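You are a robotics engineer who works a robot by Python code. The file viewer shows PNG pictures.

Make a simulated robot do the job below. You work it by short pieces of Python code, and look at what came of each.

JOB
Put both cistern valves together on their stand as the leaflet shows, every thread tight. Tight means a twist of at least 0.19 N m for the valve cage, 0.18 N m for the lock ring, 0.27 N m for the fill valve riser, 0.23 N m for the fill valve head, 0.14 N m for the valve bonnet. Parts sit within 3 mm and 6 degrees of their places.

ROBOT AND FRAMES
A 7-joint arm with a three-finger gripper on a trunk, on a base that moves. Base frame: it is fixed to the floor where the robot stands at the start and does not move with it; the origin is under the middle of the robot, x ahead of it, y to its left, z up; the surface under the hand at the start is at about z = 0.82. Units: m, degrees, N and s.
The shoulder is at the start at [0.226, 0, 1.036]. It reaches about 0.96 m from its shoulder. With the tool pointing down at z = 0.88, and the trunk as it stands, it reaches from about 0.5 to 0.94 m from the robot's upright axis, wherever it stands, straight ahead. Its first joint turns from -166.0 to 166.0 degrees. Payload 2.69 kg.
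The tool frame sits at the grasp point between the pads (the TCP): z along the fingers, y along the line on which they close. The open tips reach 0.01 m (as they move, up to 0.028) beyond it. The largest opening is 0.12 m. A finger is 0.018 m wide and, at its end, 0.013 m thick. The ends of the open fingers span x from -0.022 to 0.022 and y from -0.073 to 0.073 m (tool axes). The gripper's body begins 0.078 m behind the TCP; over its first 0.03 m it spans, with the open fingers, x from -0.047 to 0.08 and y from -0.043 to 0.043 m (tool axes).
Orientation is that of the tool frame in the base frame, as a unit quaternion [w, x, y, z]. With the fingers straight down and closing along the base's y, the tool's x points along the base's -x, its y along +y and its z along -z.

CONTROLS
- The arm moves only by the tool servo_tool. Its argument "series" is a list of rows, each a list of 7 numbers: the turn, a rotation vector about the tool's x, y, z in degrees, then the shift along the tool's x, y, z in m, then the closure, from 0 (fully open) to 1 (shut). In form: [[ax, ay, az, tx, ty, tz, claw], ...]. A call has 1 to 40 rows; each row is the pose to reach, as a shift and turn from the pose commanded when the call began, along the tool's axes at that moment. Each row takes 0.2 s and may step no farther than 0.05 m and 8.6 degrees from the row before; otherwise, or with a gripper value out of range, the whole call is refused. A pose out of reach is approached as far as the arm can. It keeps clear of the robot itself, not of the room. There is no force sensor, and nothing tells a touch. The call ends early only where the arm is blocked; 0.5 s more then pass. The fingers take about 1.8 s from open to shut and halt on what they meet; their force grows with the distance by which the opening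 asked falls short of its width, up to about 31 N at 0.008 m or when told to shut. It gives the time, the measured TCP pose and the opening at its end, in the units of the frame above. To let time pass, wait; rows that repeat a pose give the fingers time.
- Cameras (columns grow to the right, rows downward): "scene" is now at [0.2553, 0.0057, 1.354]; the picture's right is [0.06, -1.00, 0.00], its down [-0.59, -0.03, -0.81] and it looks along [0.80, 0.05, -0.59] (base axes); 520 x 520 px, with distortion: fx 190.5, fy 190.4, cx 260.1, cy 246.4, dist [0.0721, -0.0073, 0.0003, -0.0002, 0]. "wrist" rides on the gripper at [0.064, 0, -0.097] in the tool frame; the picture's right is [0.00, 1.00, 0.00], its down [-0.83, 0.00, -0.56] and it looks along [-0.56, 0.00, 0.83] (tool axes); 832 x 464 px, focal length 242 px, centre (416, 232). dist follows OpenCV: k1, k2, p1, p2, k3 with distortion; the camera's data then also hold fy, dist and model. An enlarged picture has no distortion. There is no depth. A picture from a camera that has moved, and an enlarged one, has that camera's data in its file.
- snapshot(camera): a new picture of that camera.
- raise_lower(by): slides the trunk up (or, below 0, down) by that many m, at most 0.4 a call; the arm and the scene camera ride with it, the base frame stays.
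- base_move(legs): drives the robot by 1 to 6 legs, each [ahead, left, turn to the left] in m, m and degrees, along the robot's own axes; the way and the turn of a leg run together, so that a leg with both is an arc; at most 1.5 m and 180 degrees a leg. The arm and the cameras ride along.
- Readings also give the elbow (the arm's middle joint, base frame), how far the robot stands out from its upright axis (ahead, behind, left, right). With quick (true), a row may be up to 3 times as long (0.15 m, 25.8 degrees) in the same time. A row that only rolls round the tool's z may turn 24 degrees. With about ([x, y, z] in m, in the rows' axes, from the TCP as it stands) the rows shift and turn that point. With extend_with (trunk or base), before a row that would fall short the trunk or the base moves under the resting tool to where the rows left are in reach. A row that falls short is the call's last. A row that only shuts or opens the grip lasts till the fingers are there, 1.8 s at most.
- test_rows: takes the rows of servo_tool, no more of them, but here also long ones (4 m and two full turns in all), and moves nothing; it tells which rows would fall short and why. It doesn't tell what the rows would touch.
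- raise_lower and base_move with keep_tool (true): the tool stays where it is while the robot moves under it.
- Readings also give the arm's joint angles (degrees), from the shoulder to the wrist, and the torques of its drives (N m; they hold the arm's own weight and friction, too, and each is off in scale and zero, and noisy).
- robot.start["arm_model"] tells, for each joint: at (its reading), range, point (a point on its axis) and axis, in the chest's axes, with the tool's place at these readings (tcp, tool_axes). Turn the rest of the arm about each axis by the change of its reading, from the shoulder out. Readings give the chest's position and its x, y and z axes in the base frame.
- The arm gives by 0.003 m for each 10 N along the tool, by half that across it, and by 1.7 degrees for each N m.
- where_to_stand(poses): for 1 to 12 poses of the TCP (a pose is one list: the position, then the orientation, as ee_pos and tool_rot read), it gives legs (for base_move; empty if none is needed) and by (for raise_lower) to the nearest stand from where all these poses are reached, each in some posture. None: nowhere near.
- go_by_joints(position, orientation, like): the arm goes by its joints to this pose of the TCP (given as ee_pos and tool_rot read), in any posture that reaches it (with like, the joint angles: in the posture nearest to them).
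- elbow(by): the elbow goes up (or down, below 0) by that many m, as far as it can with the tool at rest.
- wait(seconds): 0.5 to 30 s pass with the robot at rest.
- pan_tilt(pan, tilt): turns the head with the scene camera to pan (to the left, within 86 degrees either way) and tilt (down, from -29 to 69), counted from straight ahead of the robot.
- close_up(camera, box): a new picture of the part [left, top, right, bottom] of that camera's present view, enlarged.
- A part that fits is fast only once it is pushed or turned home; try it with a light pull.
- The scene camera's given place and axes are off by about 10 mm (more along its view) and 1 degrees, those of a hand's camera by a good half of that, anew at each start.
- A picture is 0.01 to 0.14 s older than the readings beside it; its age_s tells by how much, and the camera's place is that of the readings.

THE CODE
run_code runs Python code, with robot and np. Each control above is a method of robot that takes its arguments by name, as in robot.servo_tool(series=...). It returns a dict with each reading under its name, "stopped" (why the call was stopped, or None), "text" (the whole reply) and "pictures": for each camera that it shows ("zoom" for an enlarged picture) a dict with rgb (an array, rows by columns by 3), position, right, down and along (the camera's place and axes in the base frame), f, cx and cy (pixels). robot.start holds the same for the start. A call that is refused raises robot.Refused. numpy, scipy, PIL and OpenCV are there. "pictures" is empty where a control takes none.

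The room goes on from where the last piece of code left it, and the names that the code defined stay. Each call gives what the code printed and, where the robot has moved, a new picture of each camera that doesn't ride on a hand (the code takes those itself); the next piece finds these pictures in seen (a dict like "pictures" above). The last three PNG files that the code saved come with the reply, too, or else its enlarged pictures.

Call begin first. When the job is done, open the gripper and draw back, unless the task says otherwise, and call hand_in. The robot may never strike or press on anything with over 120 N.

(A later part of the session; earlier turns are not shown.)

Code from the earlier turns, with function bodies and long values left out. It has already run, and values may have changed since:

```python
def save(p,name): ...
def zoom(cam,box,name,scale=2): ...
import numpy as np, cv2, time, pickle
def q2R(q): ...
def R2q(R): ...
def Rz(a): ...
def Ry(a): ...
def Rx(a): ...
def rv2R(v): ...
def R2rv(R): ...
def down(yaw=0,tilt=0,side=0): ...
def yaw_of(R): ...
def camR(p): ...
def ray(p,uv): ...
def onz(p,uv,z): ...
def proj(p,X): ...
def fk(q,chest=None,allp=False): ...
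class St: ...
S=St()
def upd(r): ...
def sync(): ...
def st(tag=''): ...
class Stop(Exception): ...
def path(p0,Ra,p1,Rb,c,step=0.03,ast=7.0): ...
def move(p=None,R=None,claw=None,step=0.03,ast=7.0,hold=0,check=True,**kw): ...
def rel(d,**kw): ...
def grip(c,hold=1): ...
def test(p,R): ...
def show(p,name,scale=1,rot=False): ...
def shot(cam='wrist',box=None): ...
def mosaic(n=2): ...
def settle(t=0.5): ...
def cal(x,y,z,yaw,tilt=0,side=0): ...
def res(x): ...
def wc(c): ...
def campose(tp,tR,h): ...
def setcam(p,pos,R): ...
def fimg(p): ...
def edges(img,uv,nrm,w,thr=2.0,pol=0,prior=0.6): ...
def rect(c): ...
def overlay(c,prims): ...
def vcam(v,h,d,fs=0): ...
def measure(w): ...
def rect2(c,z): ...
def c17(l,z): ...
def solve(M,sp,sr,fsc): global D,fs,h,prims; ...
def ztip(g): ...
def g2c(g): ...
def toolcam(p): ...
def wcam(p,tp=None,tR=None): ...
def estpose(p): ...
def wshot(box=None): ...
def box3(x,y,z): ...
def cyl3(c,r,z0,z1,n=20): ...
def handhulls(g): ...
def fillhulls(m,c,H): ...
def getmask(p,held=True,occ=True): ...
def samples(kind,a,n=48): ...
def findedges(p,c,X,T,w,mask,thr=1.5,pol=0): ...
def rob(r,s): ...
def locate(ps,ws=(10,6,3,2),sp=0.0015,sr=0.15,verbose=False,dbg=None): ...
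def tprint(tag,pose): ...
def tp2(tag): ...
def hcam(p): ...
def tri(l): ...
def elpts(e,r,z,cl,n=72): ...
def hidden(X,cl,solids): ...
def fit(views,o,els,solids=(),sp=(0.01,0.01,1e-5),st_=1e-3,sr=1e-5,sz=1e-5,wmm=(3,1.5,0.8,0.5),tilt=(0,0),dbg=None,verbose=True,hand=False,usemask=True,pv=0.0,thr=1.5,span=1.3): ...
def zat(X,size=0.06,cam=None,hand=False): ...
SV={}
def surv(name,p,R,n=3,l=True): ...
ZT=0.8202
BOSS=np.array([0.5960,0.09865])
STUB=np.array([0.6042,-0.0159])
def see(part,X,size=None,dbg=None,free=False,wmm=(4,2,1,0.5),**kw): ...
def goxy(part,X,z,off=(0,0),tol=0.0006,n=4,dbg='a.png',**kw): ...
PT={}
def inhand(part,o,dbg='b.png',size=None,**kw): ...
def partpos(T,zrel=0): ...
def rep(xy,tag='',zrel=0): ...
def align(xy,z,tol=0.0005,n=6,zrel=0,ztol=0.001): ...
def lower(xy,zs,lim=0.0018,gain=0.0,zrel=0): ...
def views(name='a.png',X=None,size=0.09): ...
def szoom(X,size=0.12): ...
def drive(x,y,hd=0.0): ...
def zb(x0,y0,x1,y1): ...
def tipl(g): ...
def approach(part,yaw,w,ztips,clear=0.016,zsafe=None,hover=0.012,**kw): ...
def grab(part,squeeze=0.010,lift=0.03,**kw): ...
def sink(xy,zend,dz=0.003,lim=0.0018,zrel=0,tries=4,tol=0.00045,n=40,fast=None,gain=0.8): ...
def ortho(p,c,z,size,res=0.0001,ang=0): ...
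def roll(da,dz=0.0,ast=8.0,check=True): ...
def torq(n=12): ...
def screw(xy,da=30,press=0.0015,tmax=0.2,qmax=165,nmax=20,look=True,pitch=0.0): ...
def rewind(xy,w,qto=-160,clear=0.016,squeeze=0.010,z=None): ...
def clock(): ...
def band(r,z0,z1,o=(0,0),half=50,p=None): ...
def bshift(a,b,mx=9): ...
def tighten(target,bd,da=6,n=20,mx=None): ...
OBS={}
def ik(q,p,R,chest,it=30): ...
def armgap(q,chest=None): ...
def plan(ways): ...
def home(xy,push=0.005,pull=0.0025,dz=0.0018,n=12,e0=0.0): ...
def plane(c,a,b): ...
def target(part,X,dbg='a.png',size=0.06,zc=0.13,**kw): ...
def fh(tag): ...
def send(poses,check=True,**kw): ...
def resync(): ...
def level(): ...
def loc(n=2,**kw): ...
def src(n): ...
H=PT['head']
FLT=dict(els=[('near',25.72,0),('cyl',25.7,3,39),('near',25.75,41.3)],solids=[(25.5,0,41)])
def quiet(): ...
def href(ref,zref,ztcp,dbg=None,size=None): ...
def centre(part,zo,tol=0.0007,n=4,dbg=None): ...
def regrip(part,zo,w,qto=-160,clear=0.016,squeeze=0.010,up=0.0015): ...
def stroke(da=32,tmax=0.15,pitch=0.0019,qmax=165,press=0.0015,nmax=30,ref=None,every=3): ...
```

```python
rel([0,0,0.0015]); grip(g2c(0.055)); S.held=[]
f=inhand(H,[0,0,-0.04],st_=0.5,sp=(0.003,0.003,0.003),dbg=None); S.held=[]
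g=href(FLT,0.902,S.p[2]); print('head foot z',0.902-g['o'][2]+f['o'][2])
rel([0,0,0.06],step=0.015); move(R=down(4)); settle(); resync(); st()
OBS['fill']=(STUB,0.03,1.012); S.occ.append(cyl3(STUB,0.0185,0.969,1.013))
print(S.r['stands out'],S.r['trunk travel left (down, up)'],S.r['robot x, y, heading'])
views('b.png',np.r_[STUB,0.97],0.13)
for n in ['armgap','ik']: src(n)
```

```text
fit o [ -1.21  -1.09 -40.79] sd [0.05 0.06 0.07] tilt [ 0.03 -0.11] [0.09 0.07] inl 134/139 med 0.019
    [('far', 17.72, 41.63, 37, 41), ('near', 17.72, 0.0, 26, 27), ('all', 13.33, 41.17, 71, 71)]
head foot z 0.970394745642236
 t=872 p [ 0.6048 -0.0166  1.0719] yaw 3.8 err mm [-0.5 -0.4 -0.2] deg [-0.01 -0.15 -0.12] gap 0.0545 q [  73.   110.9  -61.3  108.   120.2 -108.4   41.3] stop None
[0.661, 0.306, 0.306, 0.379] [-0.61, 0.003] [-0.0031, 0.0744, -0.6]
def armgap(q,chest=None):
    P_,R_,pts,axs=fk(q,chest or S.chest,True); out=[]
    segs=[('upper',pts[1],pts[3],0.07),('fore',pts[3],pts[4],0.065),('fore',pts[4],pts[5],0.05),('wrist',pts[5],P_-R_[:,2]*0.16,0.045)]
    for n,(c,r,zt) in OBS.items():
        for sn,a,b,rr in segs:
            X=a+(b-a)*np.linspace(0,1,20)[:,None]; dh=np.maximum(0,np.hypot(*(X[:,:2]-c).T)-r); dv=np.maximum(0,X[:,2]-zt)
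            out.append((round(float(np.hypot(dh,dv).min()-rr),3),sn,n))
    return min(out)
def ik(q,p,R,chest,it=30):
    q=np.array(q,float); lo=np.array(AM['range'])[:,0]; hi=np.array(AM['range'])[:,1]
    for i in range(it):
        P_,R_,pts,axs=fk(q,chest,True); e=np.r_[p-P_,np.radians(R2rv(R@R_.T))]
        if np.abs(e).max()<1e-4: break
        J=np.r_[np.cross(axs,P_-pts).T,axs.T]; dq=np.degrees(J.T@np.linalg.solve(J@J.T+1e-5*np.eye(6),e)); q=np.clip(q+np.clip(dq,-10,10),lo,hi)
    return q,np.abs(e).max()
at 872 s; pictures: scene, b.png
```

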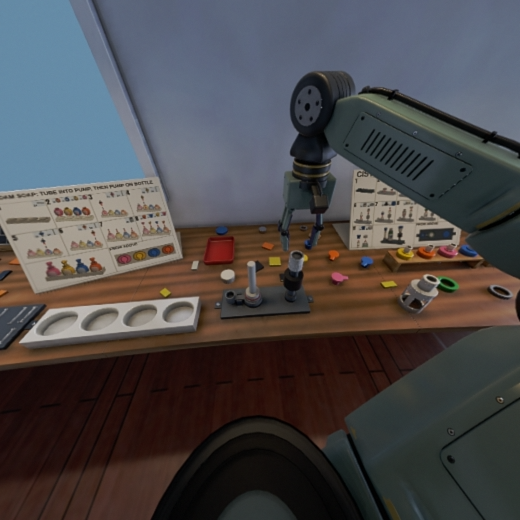

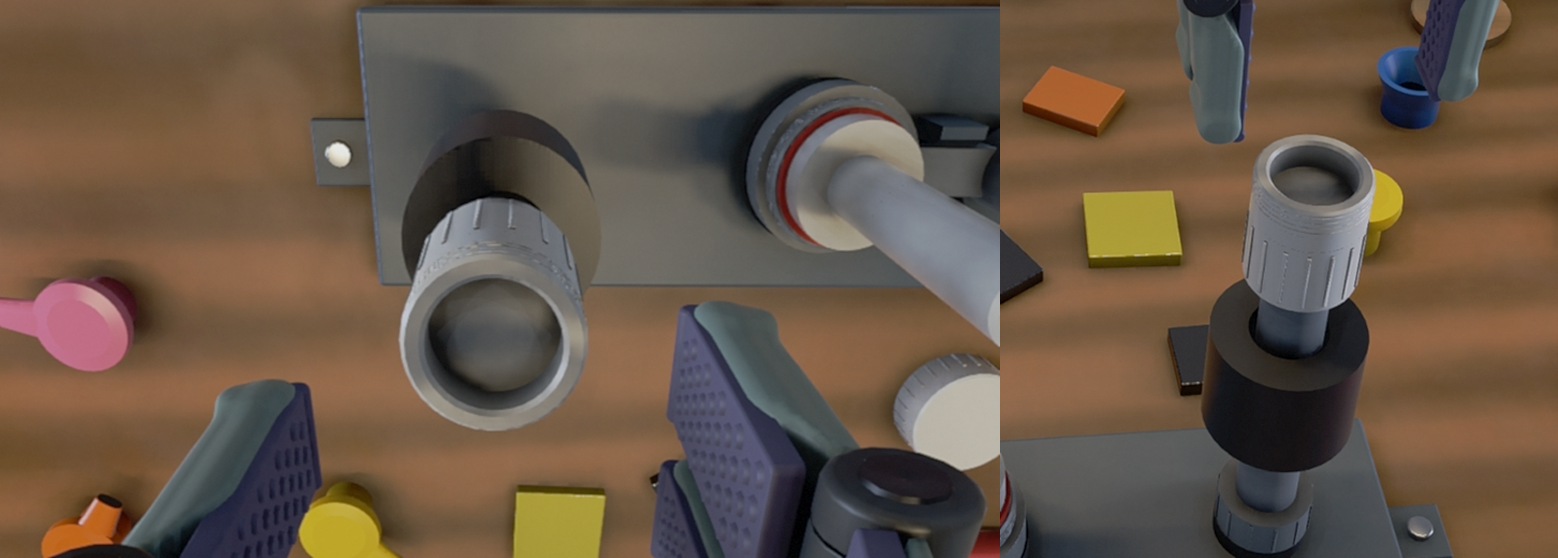

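```python
drive(0.125,-0.17,0)
plan([([0.82,-0.10,1.07],down(0)),([0.86,-0.05,1.02],down(-10))])
print(S.q,S.r['elbow'])
```

```text
base [0.1268, -0.1643, -0.1] stop None tcp [ 0.735  -0.2518  1.0738] yaw 3.9 [0.661, 0.306, 0.306, 0.38]
  at [ 0.82 -0.1   1.07] q [  46.  118.  -74.   93.  120. -103.   54.] err 0.000 gap (0.151, 'upper', 'cage')
  at [ 0.86 -0.05  1.02] q [ 36. 116. -83.  88. 116. -97.  65.] err 0.000 gap (0.144, 'upper', 'cage')
  worst (0.144, 'upper', 'cage')
[  73.   110.9  -61.3  108.   120.2 -108.4   41.3] [0.4755, -0.4666, 1.1769]
at 875 s; pictures: scene
```

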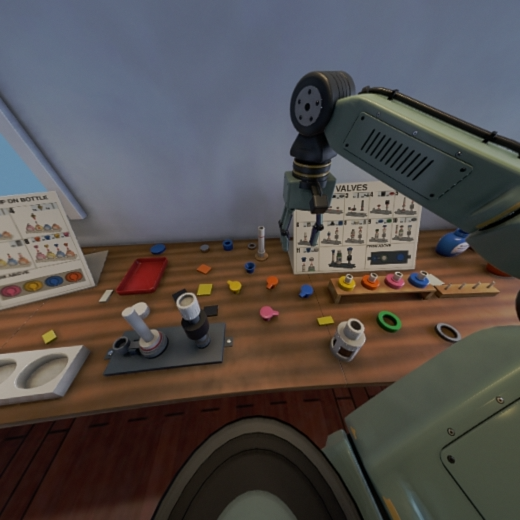

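```python
grip(g2c(0.1))
a=surv('k1',[0.80,-0.12,1.03],down(0),l=False)
b=surv('k2',[0.90,-0.06,1.02],down(0),l=False)
c=surv('k3',[0.90,0.02,0.95],down(-20),l=False)
show(b['rgb'],'a.png',0.6); show(c['rgb'],'b.png',0.6)
```

```text
[ 51.1 114.3 -73.8 102.  117.5 -99.5  56.4] [0.5799, -0.394, 1.1901]
[  31.4  112.5  -83.    78.5  111.2 -100.9   50.1] [0.653, -0.3059, 1.1735]
[ 22.6 109.5 -90.7  79.3 109.3 -93.   76.8] [0.6774, -0.2606, 1.1559]
at 881 s; pictures: scene, a.png, b.png
```

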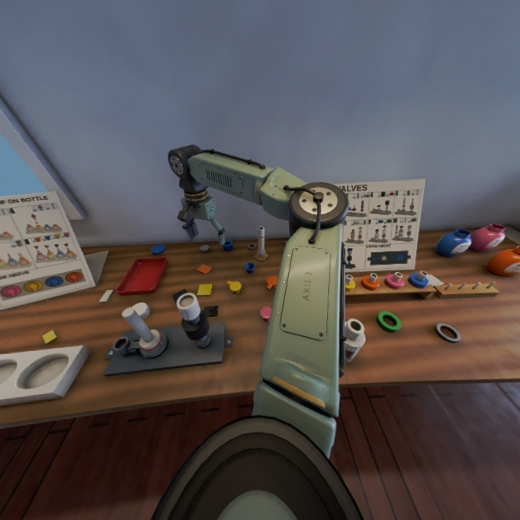

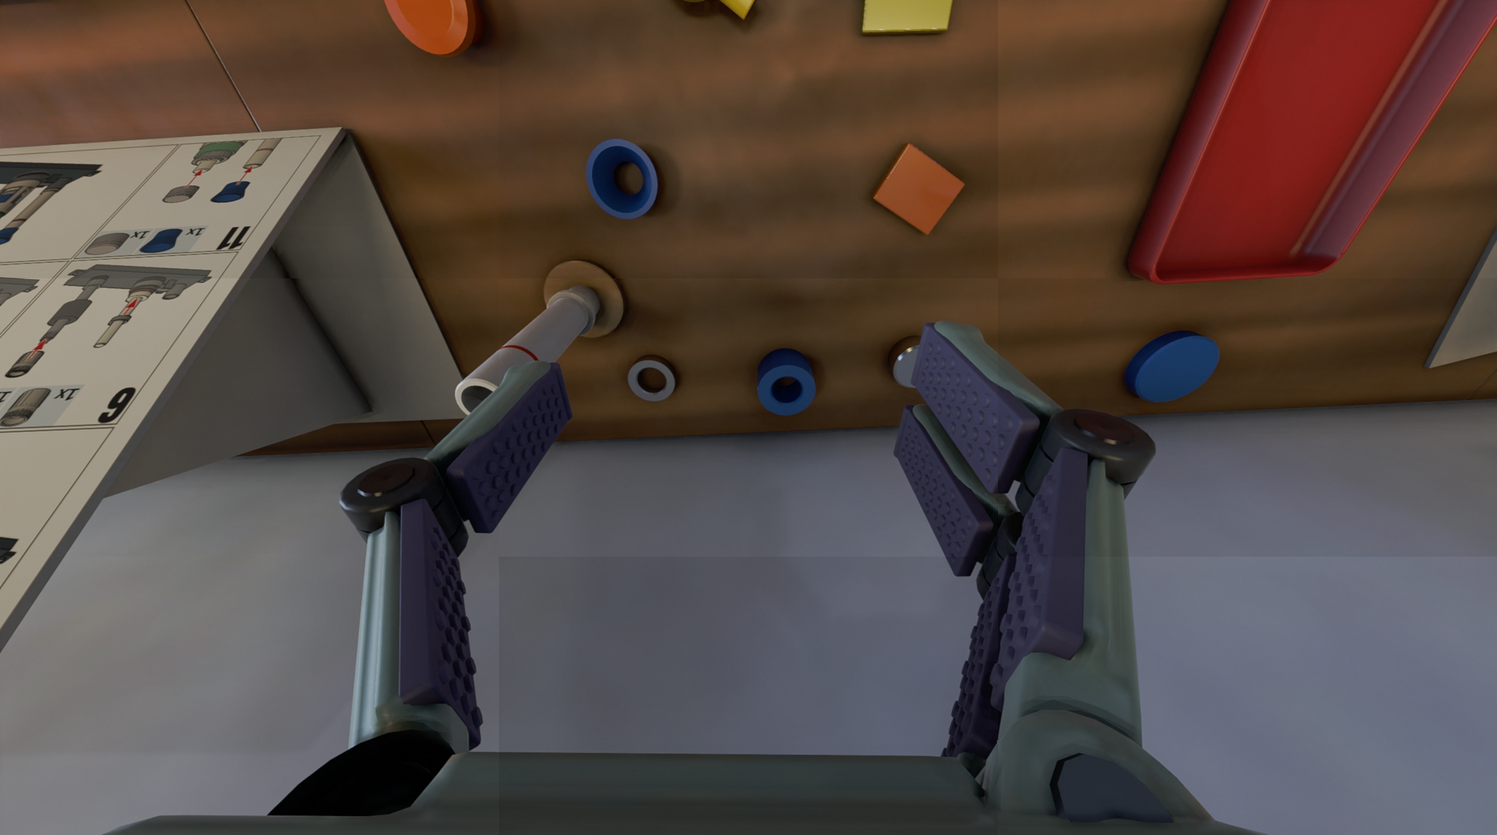

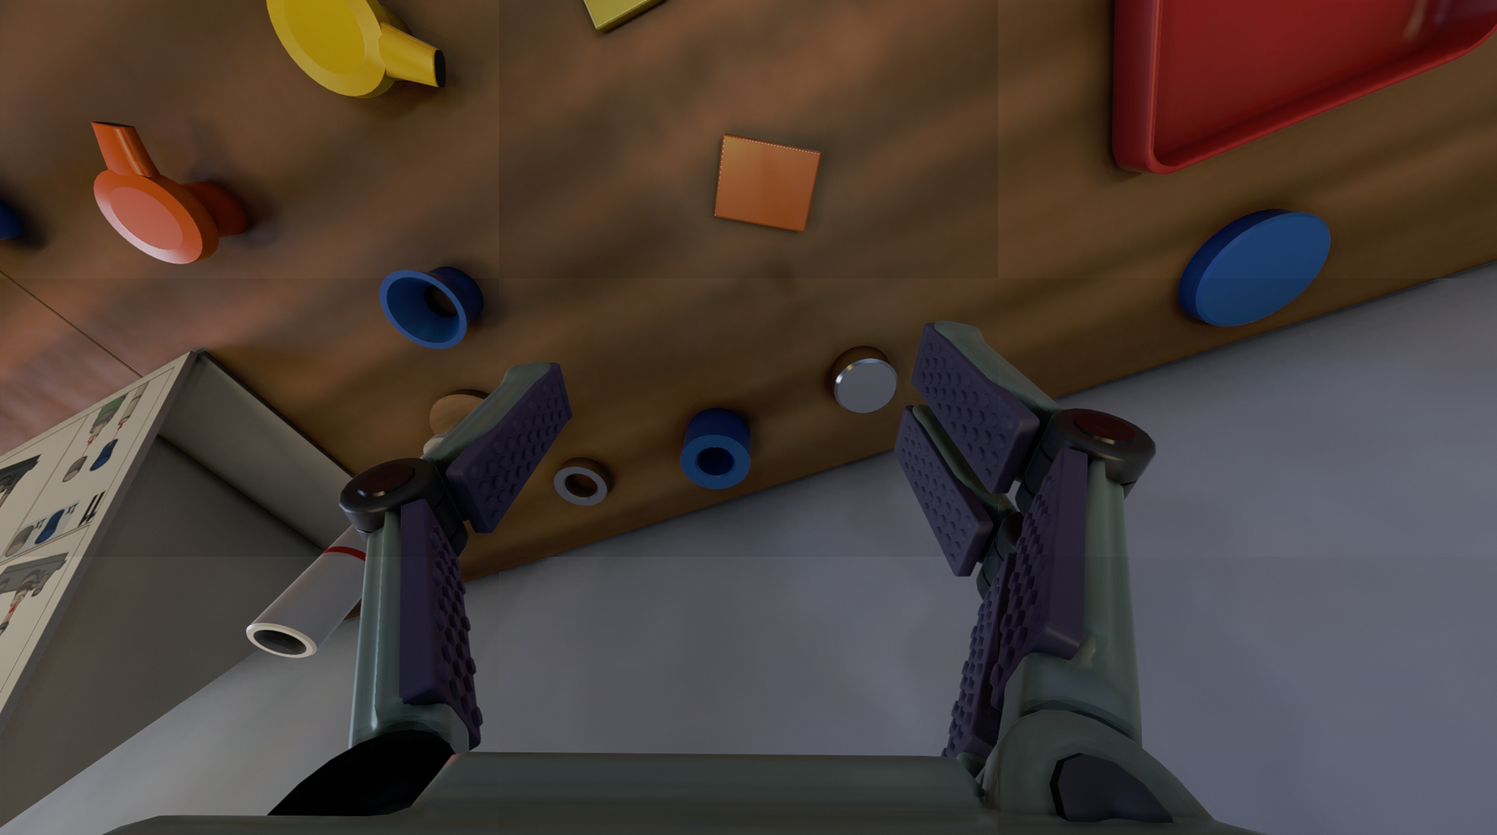

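```python
c2,c3=wcam(SV['k2']),wcam(SV['k3'])
G={}
for n,u,v in [('weight',(652,381),(581,486)),('bfloat',(786,390),(715,461)),('cap',(1174,369),(1257,270)),('funnel',(621,178),(424,308))]:
    G[n]=tri([(c2,np.array(u)/0.6),(c3,np.array(v)/0.6)]); print(n,G[n])
G['button']=onz(c3,np.array((865,385))/0.6,0.836); print(G['button'])
print('wall',[onz(c3,np.array(u)/0.6,ZT) for u in [(520,565),(800,477),(1120,383),(1400,291)]],[onz(c2,np.array(u)/0.6,ZT) for u in [(600,439),(860,427),(1300,407)]])
V=[SV[k] for k in ('k1','k2','k3')]
h=(G['weight'][2]-ZT)*1e3
f=fit(V,np.r_[G['weight'][:2],ZT],[('far',16,h),('all',10.5,h),('near',16,0)],sr=0.002,sz=[0.002,0.002,1e-5],pv=0.0007,dbg='a.png',wmm=(3,2,1,0.5)); PT['weight']=dict(o=f['o'],els=f['els'])
h=(G['bfloat'][2]-ZT)*1e3
f=fit(V,np.r_[G['bfloat'][:2],ZT],[('far',19,h),('all',10.5,h),('near',19,0)],sr=0.002,sz=[0.002,0.002,1e-5],pv=0.0007,dbg='b.png',wmm=(3,2,1,0.5)); PT['bfloat']=dict(o=f['o'],els=f['els'])
```

```text
weight [ 0.989  -0.1242  0.8288]
bfloat [ 0.9859 -0.0267  0.8454]
cap [0.9796 0.2645 0.8187]
funnel [ 0.8563 -0.1238  0.8427]
[0.9691 0.0657 0.836 ]
wall [array([ 1.0504, -0.2211,  0.8202]), array([1.0343, 0.0125, 0.8202]), array([1.0256, 0.2056, 0.8202]), array([1.0138, 0.3326, 0.8202])] [array([ 1.0504, -0.1755,  0.8202]), array([1.0351, 0.0384, 0.8202]), array([1.011 , 0.3801, 0.8202])]
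fit o [ 988.76 -124.24  820.2 ] sd [0.48 0.42 0.  ] tilt [0. 0.] [0. 0.] inl 379/420 med 0.039
    [('far', 17.07, 9.89, 110, 110), ('all', 10.5, 8.61, 182, 216), ('near', 17.0, 0.0, 87, 94)]
fit o [985.34 -26.24 820.2 ] sd [0.48 0.41 0.  ] tilt [0. 0.] [0. 0.] inl 401/425 med 0.042
    [('far', 20.06, 28.07, 113, 113), ('all', 10.47, 26.63, 192, 216), ('near', 19.82, 0.0, 96, 96)]
at 881 s; pictures: a.png, b.png
```

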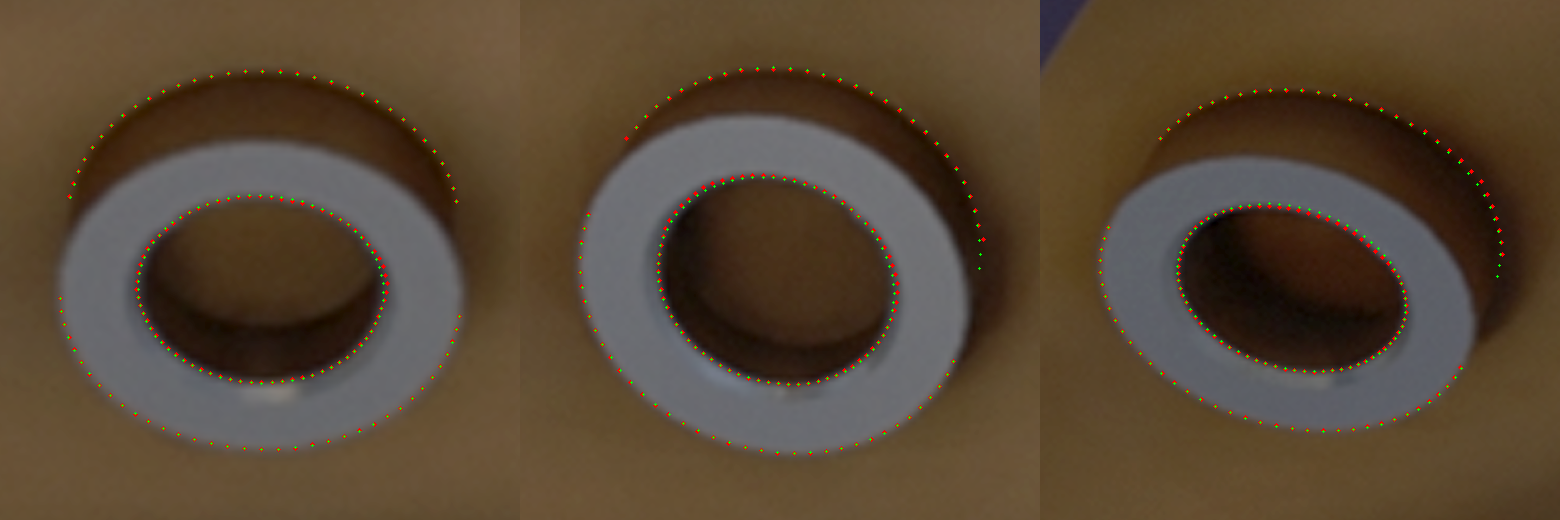

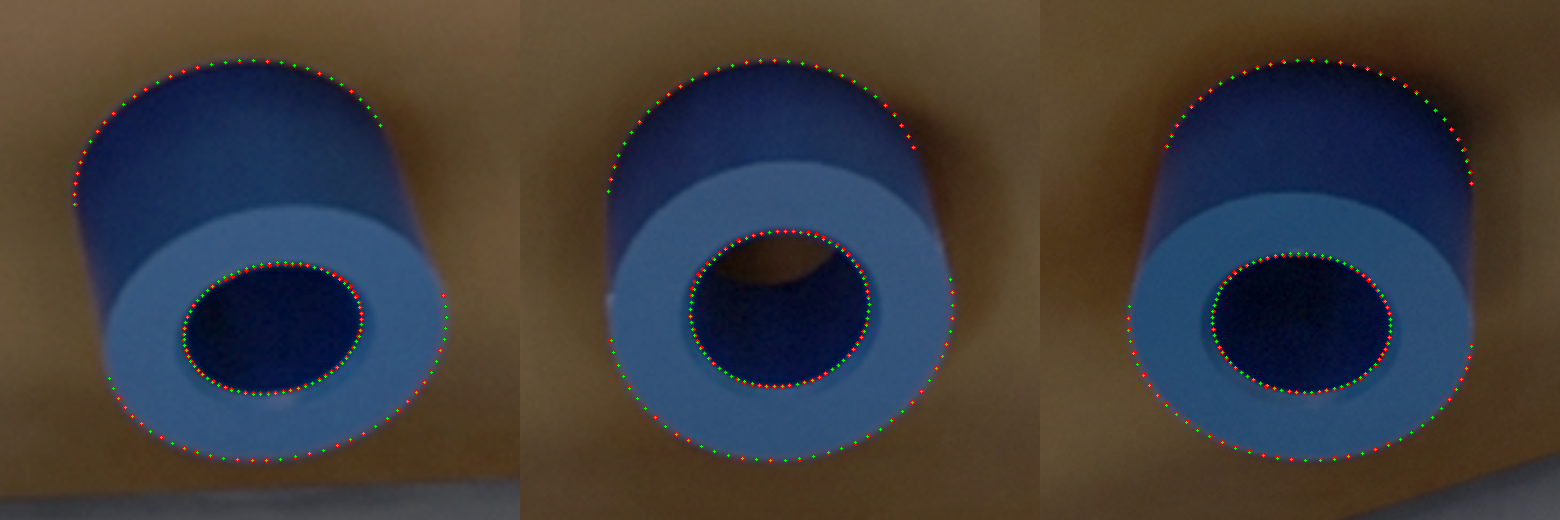

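```python
move([0.80,-0.10,1.05],down(0),claw=g2c(0.05))
move([0.76,-0.12,1.17],down(0)); upd(robot.pan_tilt(pan=5,tilt=8)); st()
ims=[]
for yw in (0,-45,-90):
    move(R=down(yw)); settle()
    p=szoom(S.p+[0,0,0.14],0.42); im=cv2.resize(p['rgb'],(640,640),interpolation=cv2.INTER_CUBIC); k=640/p['rgb'].shape[1]
    im=(255*(im/255.)**0.7).astype(np.uint8).copy()
    v=S.p-p['position']; v[2]=0; v/=np.linalg.norm(v); w=np.array([-v[1],v[0],0])
    for z in np.arange(-0.02,0.33,0.02):
        for s in np.arange(-0.1,0.101,0.02):
            u=proj(p,S.p+w*s+[0,0,z])[0] if np.ndim(proj(p,S.p))>1 else proj(p,S.p+w*s+[0,0,z])
            cv2.circle(im,(int(u[0]*k),int(u[1]*k)),2 if (abs(s)<1e-6 or abs(z)<1e-6) else 1,(255,255,0),-1)
    ims.append(im)
show(np.hstack(ims),'a.png'); print(p['rgb'].shape,p['position'])
```

```text
t=886 p [ 0.7597 -0.1187  1.1697] yaw 0.0 err mm [-0.3  1.3 -0.3] deg [ 0.11 -0.23  0.  ] gap 0.0506 q [  51.6  123.5  -61.4   91.   127.3 -112.8   55.8] stop None
(520, 520, 3) [ 0.388  -0.1522  1.4038]
at 891 s; pictures: scene, a.png
```

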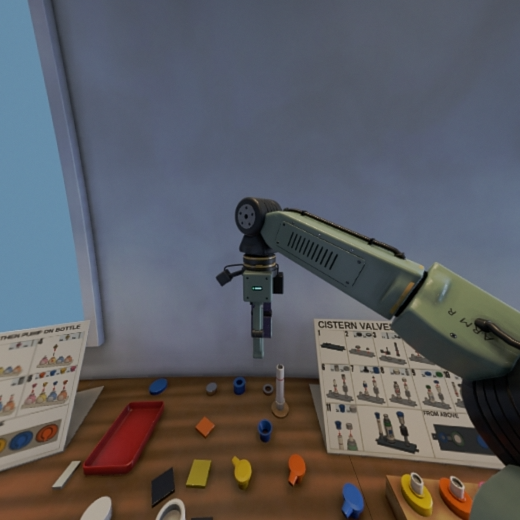

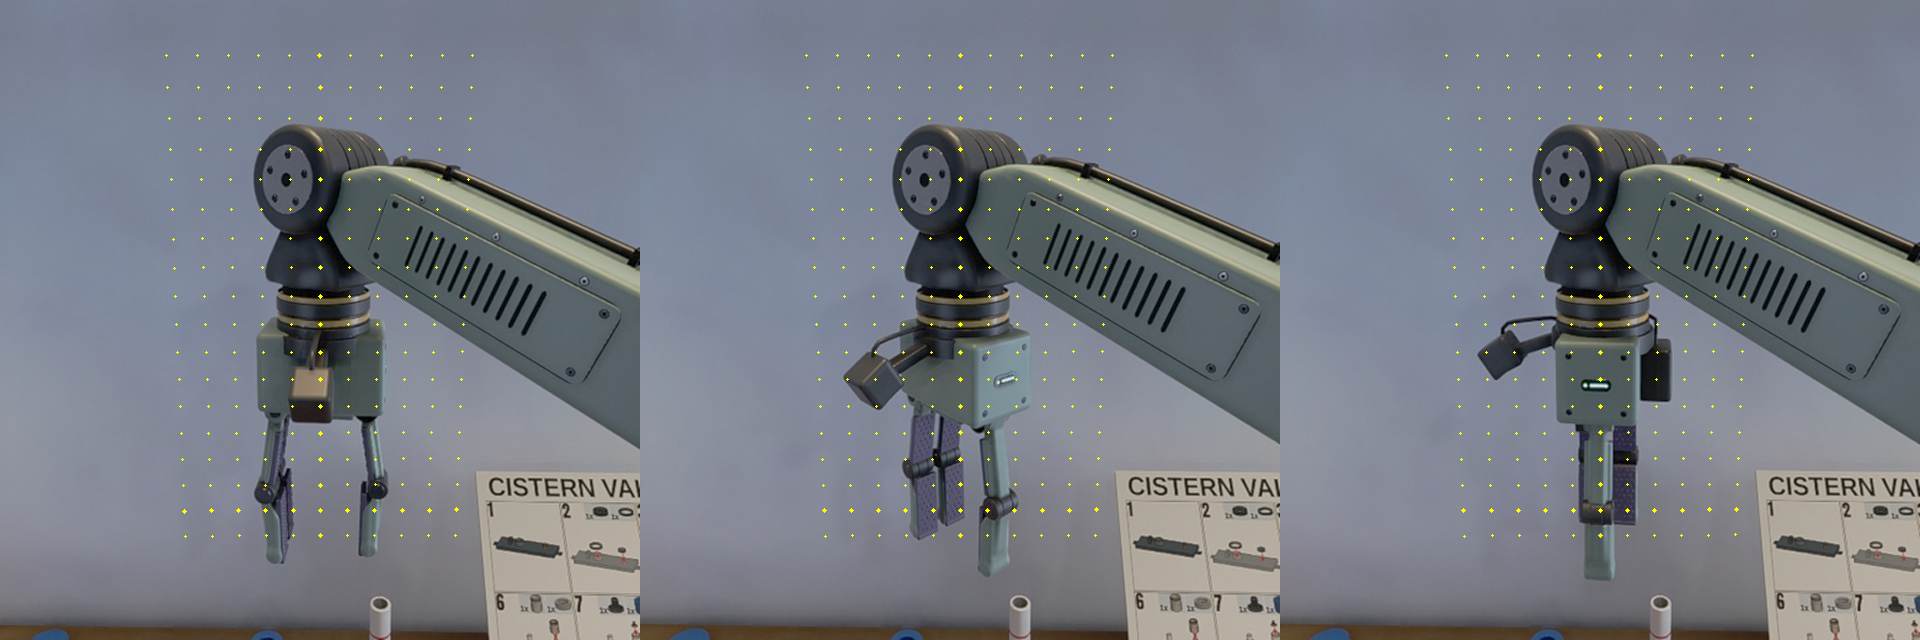

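```python
upd(robot.pan_tilt(pan=0,tilt=35)); move([0.82,-0.10,1.06],down(0))
print(PT['oft']['els'])
f=fit(V,PT['oft']['o'],[('far',11.0,137.7),('all',8.05,137.5),('cyl',11.0,45,130),('far',14.3,28.5),('near',14.3,25)],solids=[(10.9,0,137)],sr=0.001,sz=0.002,pv=0.0007,dbg='a.png',wmm=(3,2,1,0.5)); PT['oft'].update(o=f['o'],els=f['els'])
h=23
f=fit(V,np.r_[G['funnel'][:2],ZT],[('far',18,h),('all',16,h),('near',14,0)],sr=0.002,sz=[0.002,0.002,1e-5],pv=0.0007,dbg='b.png',wmm=(3,2,1,0.5)); PT['funnel']=dict(o=f['o'],els=f['els'])
h=16
f=fit([SV['k1'],SV['k3'],SV['b1'],SV['b2']],np.r_[G['button'][:2],ZT],[('far',16,h),('near',16,0)],sr=0.002,sz=[0.003,1e-5],pv=0.0007,dbg='c.png',wmm=(3,2,1,0.5)); PT['button']=dict(o=f['o'],els=f['els'])
```

```text
[('far', np.float64(11.09), np.float64(136.71)), ('all', np.float64(8.05), np.float64(137.71)), ('cyl', np.float64(11.13), np.float64(40.0), 130.0), ('near', np.float64(11.65), np.float64(22.58)), ('far', np.float64(14.31), np.float64(27.68))]
fit o [ 930.83 -164.23  820.2 ] sd [0.6  0.59 0.  ] tilt [0. 0.] [0. 0.] inl 288/321 med 0.039
    [('far', 11.12, 136.25, 29, 29), ('all', 8.13, 137.17, 132, 140), ('cyl', 11.17, 45.0, 55, 59), ('far', 14.0, 32.25, 26, 32), ('near', 14.12, 27.55, 46, 61)]
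fit o [ 857.53 -122.47  820.2 ] sd [0.41 0.42 0.  ] tilt [0. 0.] [0. 0.] inl 304/398 med 0.035
    [('far', 20.17, 21.33, 24, 102), ('all', 15.84, 25.97, 215, 216), ('near', 13.94, 0.0, 65, 80)]
fit o [970.56  65.98 820.2 ] sd [0.52 0.41 0.  ] tilt [0. 0.] [0. 0.] inl 166/205 med 0.062
    [('far', 16.68, 16.74, 76, 112), ('near', 16.93, 0.0, 90, 93)]
at 896 s; pictures: scene, a.png, b.png, c.png
```

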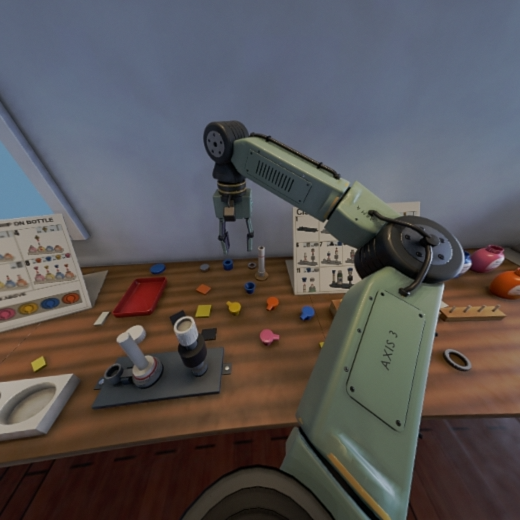

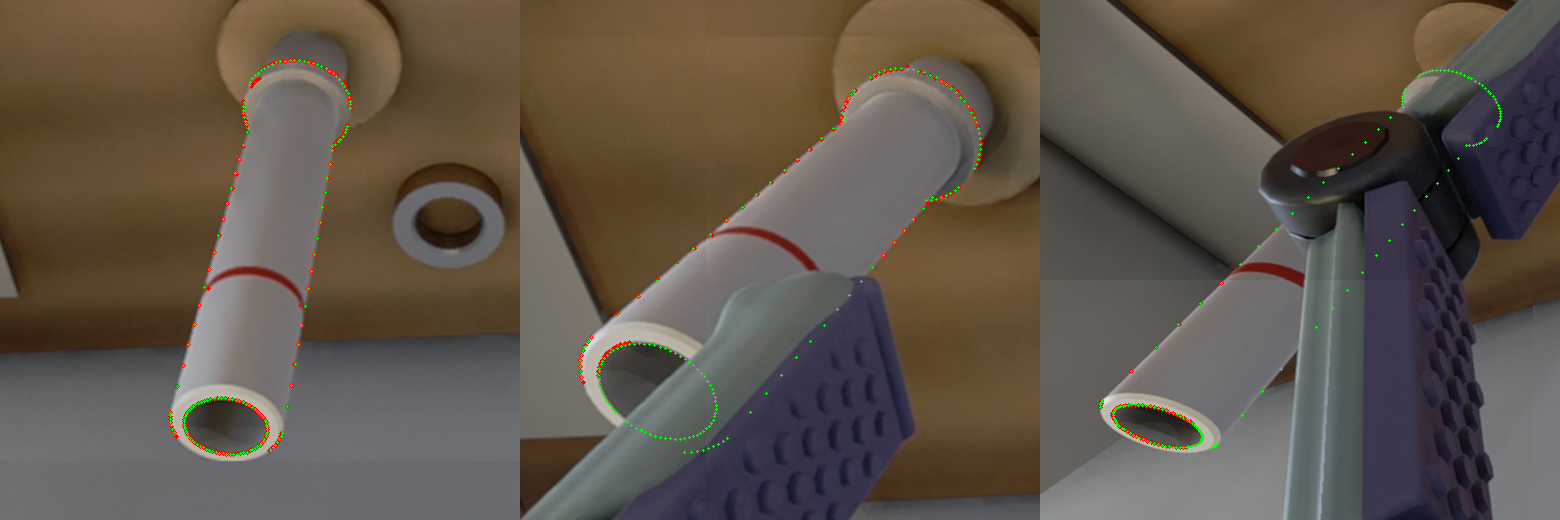

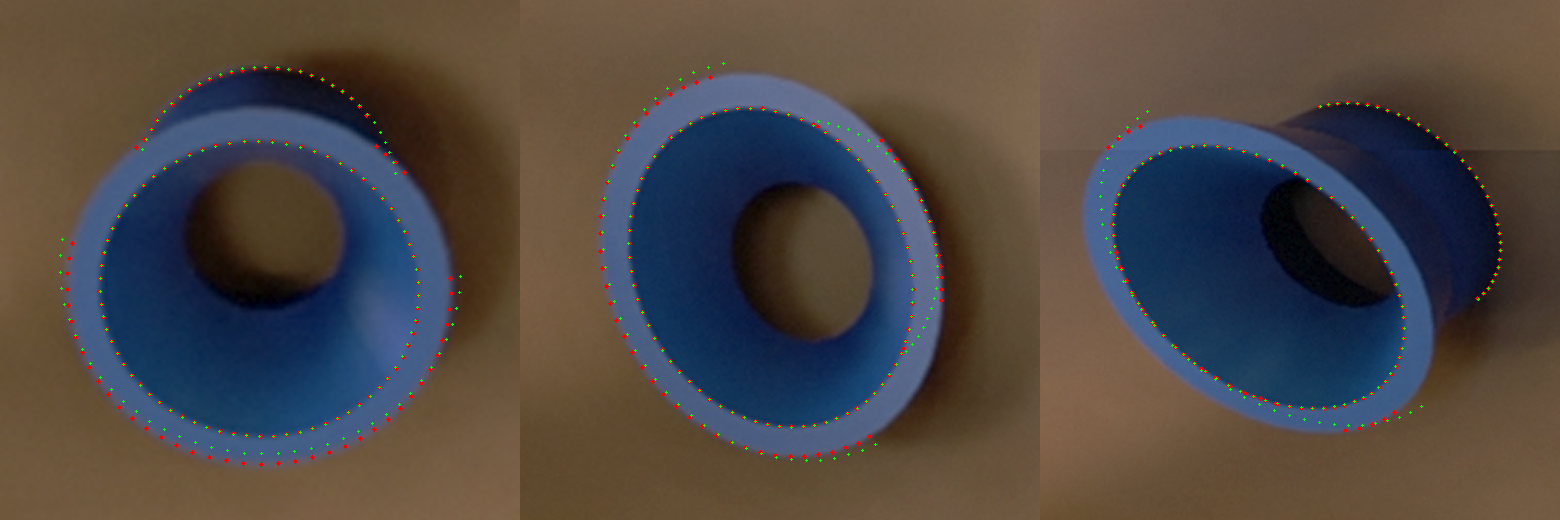

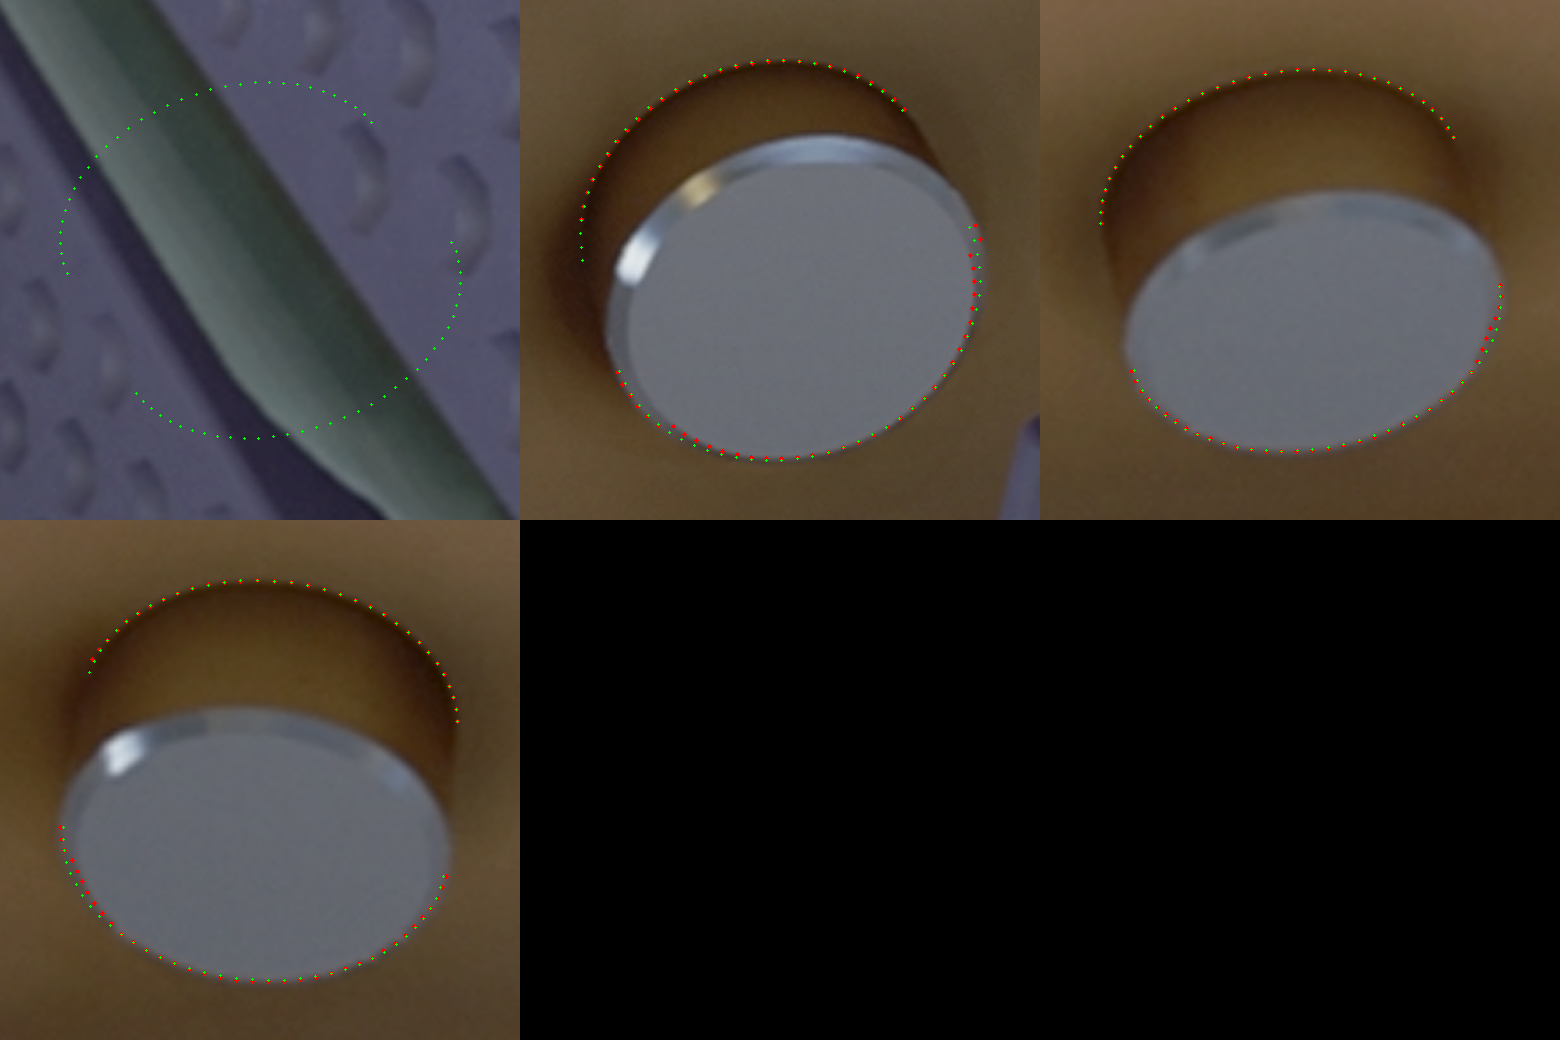

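```python
code='''
def boxpts(x0,x1,y0,y1,z0,z1,d=0.005):
    g=lambda a,b:np.linspace(a,b,max(2,int(abs(b-a)/d)+1))
    return np.array(np.meshgrid(g(x0,x1),g(y0,y1),g(z0,z1))).reshape(3,-1).T
def handpts(gap):
    h=gap/2; P={}
    for s,w,n in((-1,0.009,'1'),(1,0.022,'2')):
        P['tip'+n]=boxpts(-w,w,s*h,s*(h+0.013),-0.012,tipl(gap))
        P['knuckle'+n]=boxpts(-w-0.003,w+0.003,s*(h+0.003),s*(h+0.022),-0.023,-0.005)
        P['link'+n]=np.concatenate([boxpts(-w,w,s*(y-0.008),s*(y+0.008),z,z) for y,z in zip(np.linspace(h+0.012,0.031,10),np.linspace(-0.02,-0.078,10))])
    P['body']=boxpts(-0.028,0.028,-0.043,0.043,-0.135,-0.078); P['rear']=boxpts(-0.047,-0.028,-0.02,0.02,-0.125,-0.083); P['cam']=boxpts(0.03,0.085,-0.015,0.015,-0.135,-0.083)
    P['flange']=cyl3([0,0],0.037,-0.19,-0.135,36); P['wrist']=cyl3([0,0],0.057,-0.26,-0.185,36)
    return P
WN=np.array([np.cos(np.radians(4.2)),np.sin(np.radians(4.2))]); W0=np.array([1.0455,-0.124])
def handgap(p,R,gap,skip=(),top=3):
    out=[]
    for n,P in handpts(gap).items():
        X=P@R.T+p; out.append((round(float(-((X[:,:2]-W0)@WN).max()),4),n,'wall'))
        for k,(c,r,zt) in HOB.items():
            if k in skip: continue
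            dh=np.hypot(*(X[:,:2]-c).T)-r; dv=X[:,2]-zt; d=np.where((dh<0)&(dv<0),np.maximum(dh,dv),np.hypot(np.maximum(dh,0),np.maximum(dv,0))); out.append((round(float(d.min()),4),n,k))
    return sorted(out)[:top]
def tcp_for(X,R,w,zt,zc):
    "TCP whose lowest tip corner is zt over the foot X, with the tool's axis through the part's axis at the height zc"
    z=R[:,2]; lo=min((R@np.array([x,y,tipl(w)]))[2] for x,y in((-0.022,w/2),(0.022,w/2),(-0.009,-w/2),(0.009,-w/2))); pz=X[2]+zt-lo
    t=(X[2]+zc-pz)/z[2]; return np.r_[X[:2]-t*z[:2],pz]
'''
open('lib21.py','w').write(code); exec(code)
HOB={'oft':(PT['oft']['o'][:2],0.0112,0.958),'oftfoot':(PT['oft']['o'][:2],0.026,0.83),'bfloat':(PT['bfloat']['o'][:2],0.02,0.849),'funnel':(PT['funnel']['o'][:2],0.019,0.847),'button':(PT['button']['o'][:2],0.017,0.838),'fill':(STUB,0.019,1.012),'fillfloat':(STUB,0.026,0.944),'lift':(BOSS,0.0102,0.9935)}
HOB.update({k:v for k,v in OBS.items() if k.startswith('cleaf')})
Wt=PT['weight']
for yw in (-30,-38,-45,-55):
    for t in (0,-4,-7):
        R=down(yw,t); p=tcp_for(Wt['o'],R,0.034,0.0015,0.007); print(yw,t,np.round(p,4),handgap(p,R,0.046),handgap(p+[0,0,0.03],R,0.046,top=1))
R=down(-40,-4); p=tcp_for(Wt['o'],R,0.034,0.0015,0.007)
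plan([([0.93,-0.065,1.01],R),([0.93,-0.065,0.90],R),(p+[0,0,0.03],R),(p,R)]); print(test(p,R))
```

```text
-30 0 [ 0.9888 -0.1242  0.8502] [(-0.0002, 'wrist', 'wall'), (0.0065, 'rear', 'wall'), (0.0088, 'tip1', 'oftfoot')] [(-0.0002, 'wrist', 'wall')]
-30 -4 [ 0.9873 -0.1234  0.8517] [(0.0087, 'tip1', 'oftfoot'), (0.0094, 'body', 'oft'), (0.0119, 'wrist', 'wall')] [(0.0094, 'body', 'oft')]
-30 -7 [ 0.9861 -0.1227  0.8527] [(0.0086, 'tip1', 'oftfoot'), (0.0094, 'body', 'oft'), (0.0111, 'knuckle1', 'oft')] [(0.0094, 'body', 'oft')]
-38 0 [ 0.9888 -0.1242  0.8502] [(-0.0004, 'wrist', 'wall'), (0.007, 'body', 'wall'), (0.0074, 'tip1', 'oftfoot')] [(-0.0004, 'wrist', 'wall')]
-38 -4 [ 0.9874 -0.1232  0.8517] [(0.0074, 'tip1', 'oftfoot'), (0.0094, 'knuckle2', 'wall'), (0.0106, 'wrist', 'wall')] [(0.0094, 'knuckle2', 'wall')]
-38 -7 [ 0.9863 -0.1223  0.8527] [(0.0073, 'tip1', 'oftfoot'), (0.0108, 'knuckle2', 'wall'), (0.0112, 'knuckle1', 'oft')] [(0.0108, 'knuckle2', 'wall')]
-45 0 [ 0.9888 -0.1242  0.8502] [(-0.0004, 'wrist', 'wall'), (0.0058, 'body', 'wall'), (0.0062, 'knuckle2', 'wall')] [(-0.0004, 'wrist', 'wall')]
-45 -4 [ 0.9875 -0.123   0.8517] [(0.0074, 'tip1', 'oftfoot'), (0.0076, 'knuckle2', 'wall'), (0.0092, 'wrist', 'wall')] [(0.0076, 'knuckle2', 'wall')]
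-45 -7 [ 0.9865 -0.122   0.8527] [(0.0074, 'tip1', 'oftfoot'), (0.0088, 'knuckle2', 'wall'), (0.0131, 'knuckle1', 'oft')] [(0.0088, 'knuckle2', 'wall')]
-55 0 [ 0.9888 -0.1242  0.8502] [(-0.0004, 'wrist', 'wall'), (0.0052, 'knuckle2', 'wall'), (0.0053, 'body', 'wall')] [(-0.0004, 'wrist', 'wall')]
-55 -4 [ 0.9878 -0.1228  0.8517] [(0.0062, 'knuckle2', 'wall'), (0.0071, 'wrist', 'wall'), (0.0085, 'tip1', 'oftfoot')] [(0.0062, 'knuckle2', 'wall')]
-55 -7 [ 0.987  -0.1217  0.8527] [(0.0072, 'knuckle2', 'wall'), (0.0085, 'tip1', 'oftfoot'), (0.0113, 'link2', 'wall')] [(0.0072, 'knuckle2', 'wall')]
  at [ 0.93  -0.065  1.01 ] q [  29.  110.  -83.   75.  104. -102.   88.] err 0.000 gap (0.129, 'upper', 'cage')
  at [ 0.93  -0.065  0.9  ] q [ 31. 102. -89.  83.  98. -93.  92.] err 0.000 gap (0.086, 'wrist', 'oft')
  at [ 0.987 -0.123  0.882] q [ 30. 100. -91.  69.  95. -92.  79.] err 0.000 gap (0.049, 'wrist', 'oft')
  at [ 0.987 -0.123  0.852] q [ 31.  97. -92.  70.  94. -90.  80.] err 0.000 gap (0.025, 'wrist', 'oft')
  worst (0.025, 'wrist', 'oft')
every row is in reach
at 896 s; pictures: scene
```

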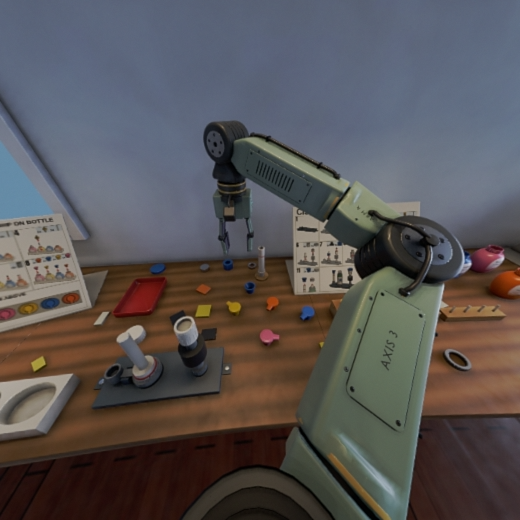

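```python
Wt['els']=[('far',17.05,9.95),('all',10.5,8.7),('near',17.0,0.0),('near',17.05,9.95)]
R=down(-36,-4); p=tcp_for(Wt['o'],R,0.034,0.0015,0.007); off=p[:2]-Wt['o'][:2]; print(p,off)
move([0.95,-0.10,1.03],R,claw=g2c(0.047)); move([p[0]-0.003,p[1],1.005],step=0.015); settle(); resync(); st()
X=goxy(Wt,Wt['o'],1.0,off=off,tol=0.0015,n=2)
views('b.png',S.p+[0,0,0.0],0.2)
m=estpose(mosaic(3)); show(m['rgb'],'c.png',0.55)
```

```text
[ 0.9874 -0.1232  0.8517] [-0.0014  0.001 ]
 t=899 p [ 0.9843 -0.1213  1.0042] yaw -35.9 err mm [ 0.6  1.  -0.2] deg [-0.04 -0.08 -0.17] gap 0.0470 q [  27.6  107.4  -83.3   61.6   98.5 -102.4   71.4] stop None
fit o [ 988.02 -123.93  820.2 ] sd [0.02 0.02 0.  ] tilt [0. 0.] [0. 0.] inl 131/166 med 0.085
    [('far', 17.17, 9.95, 37, 40), ('all', 10.85, 8.7, 43, 72), ('near', 16.63, 0.0, 23, 26), ('near', 16.72, 9.95, 28, 28)]
  offset mm [ 2.89 -0.62 -4.44]
fit o [ 988.17 -123.47  820.2 ] sd [0.02 0.02 0.  ] tilt [0. 0.] [0. 0.] inl 130/162 med 0.080
    [('far', 17.19, 9.95, 36, 40), ('all', 10.88, 8.7, 43, 70), ('near', 16.65, 0.0, 24, 25), ('near', 16.72, 9.95, 27, 27)]
  offset mm [-0.06  0.48 -0.45]
at 900 s; pictures: scene, a.png, b.png, c.png
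```

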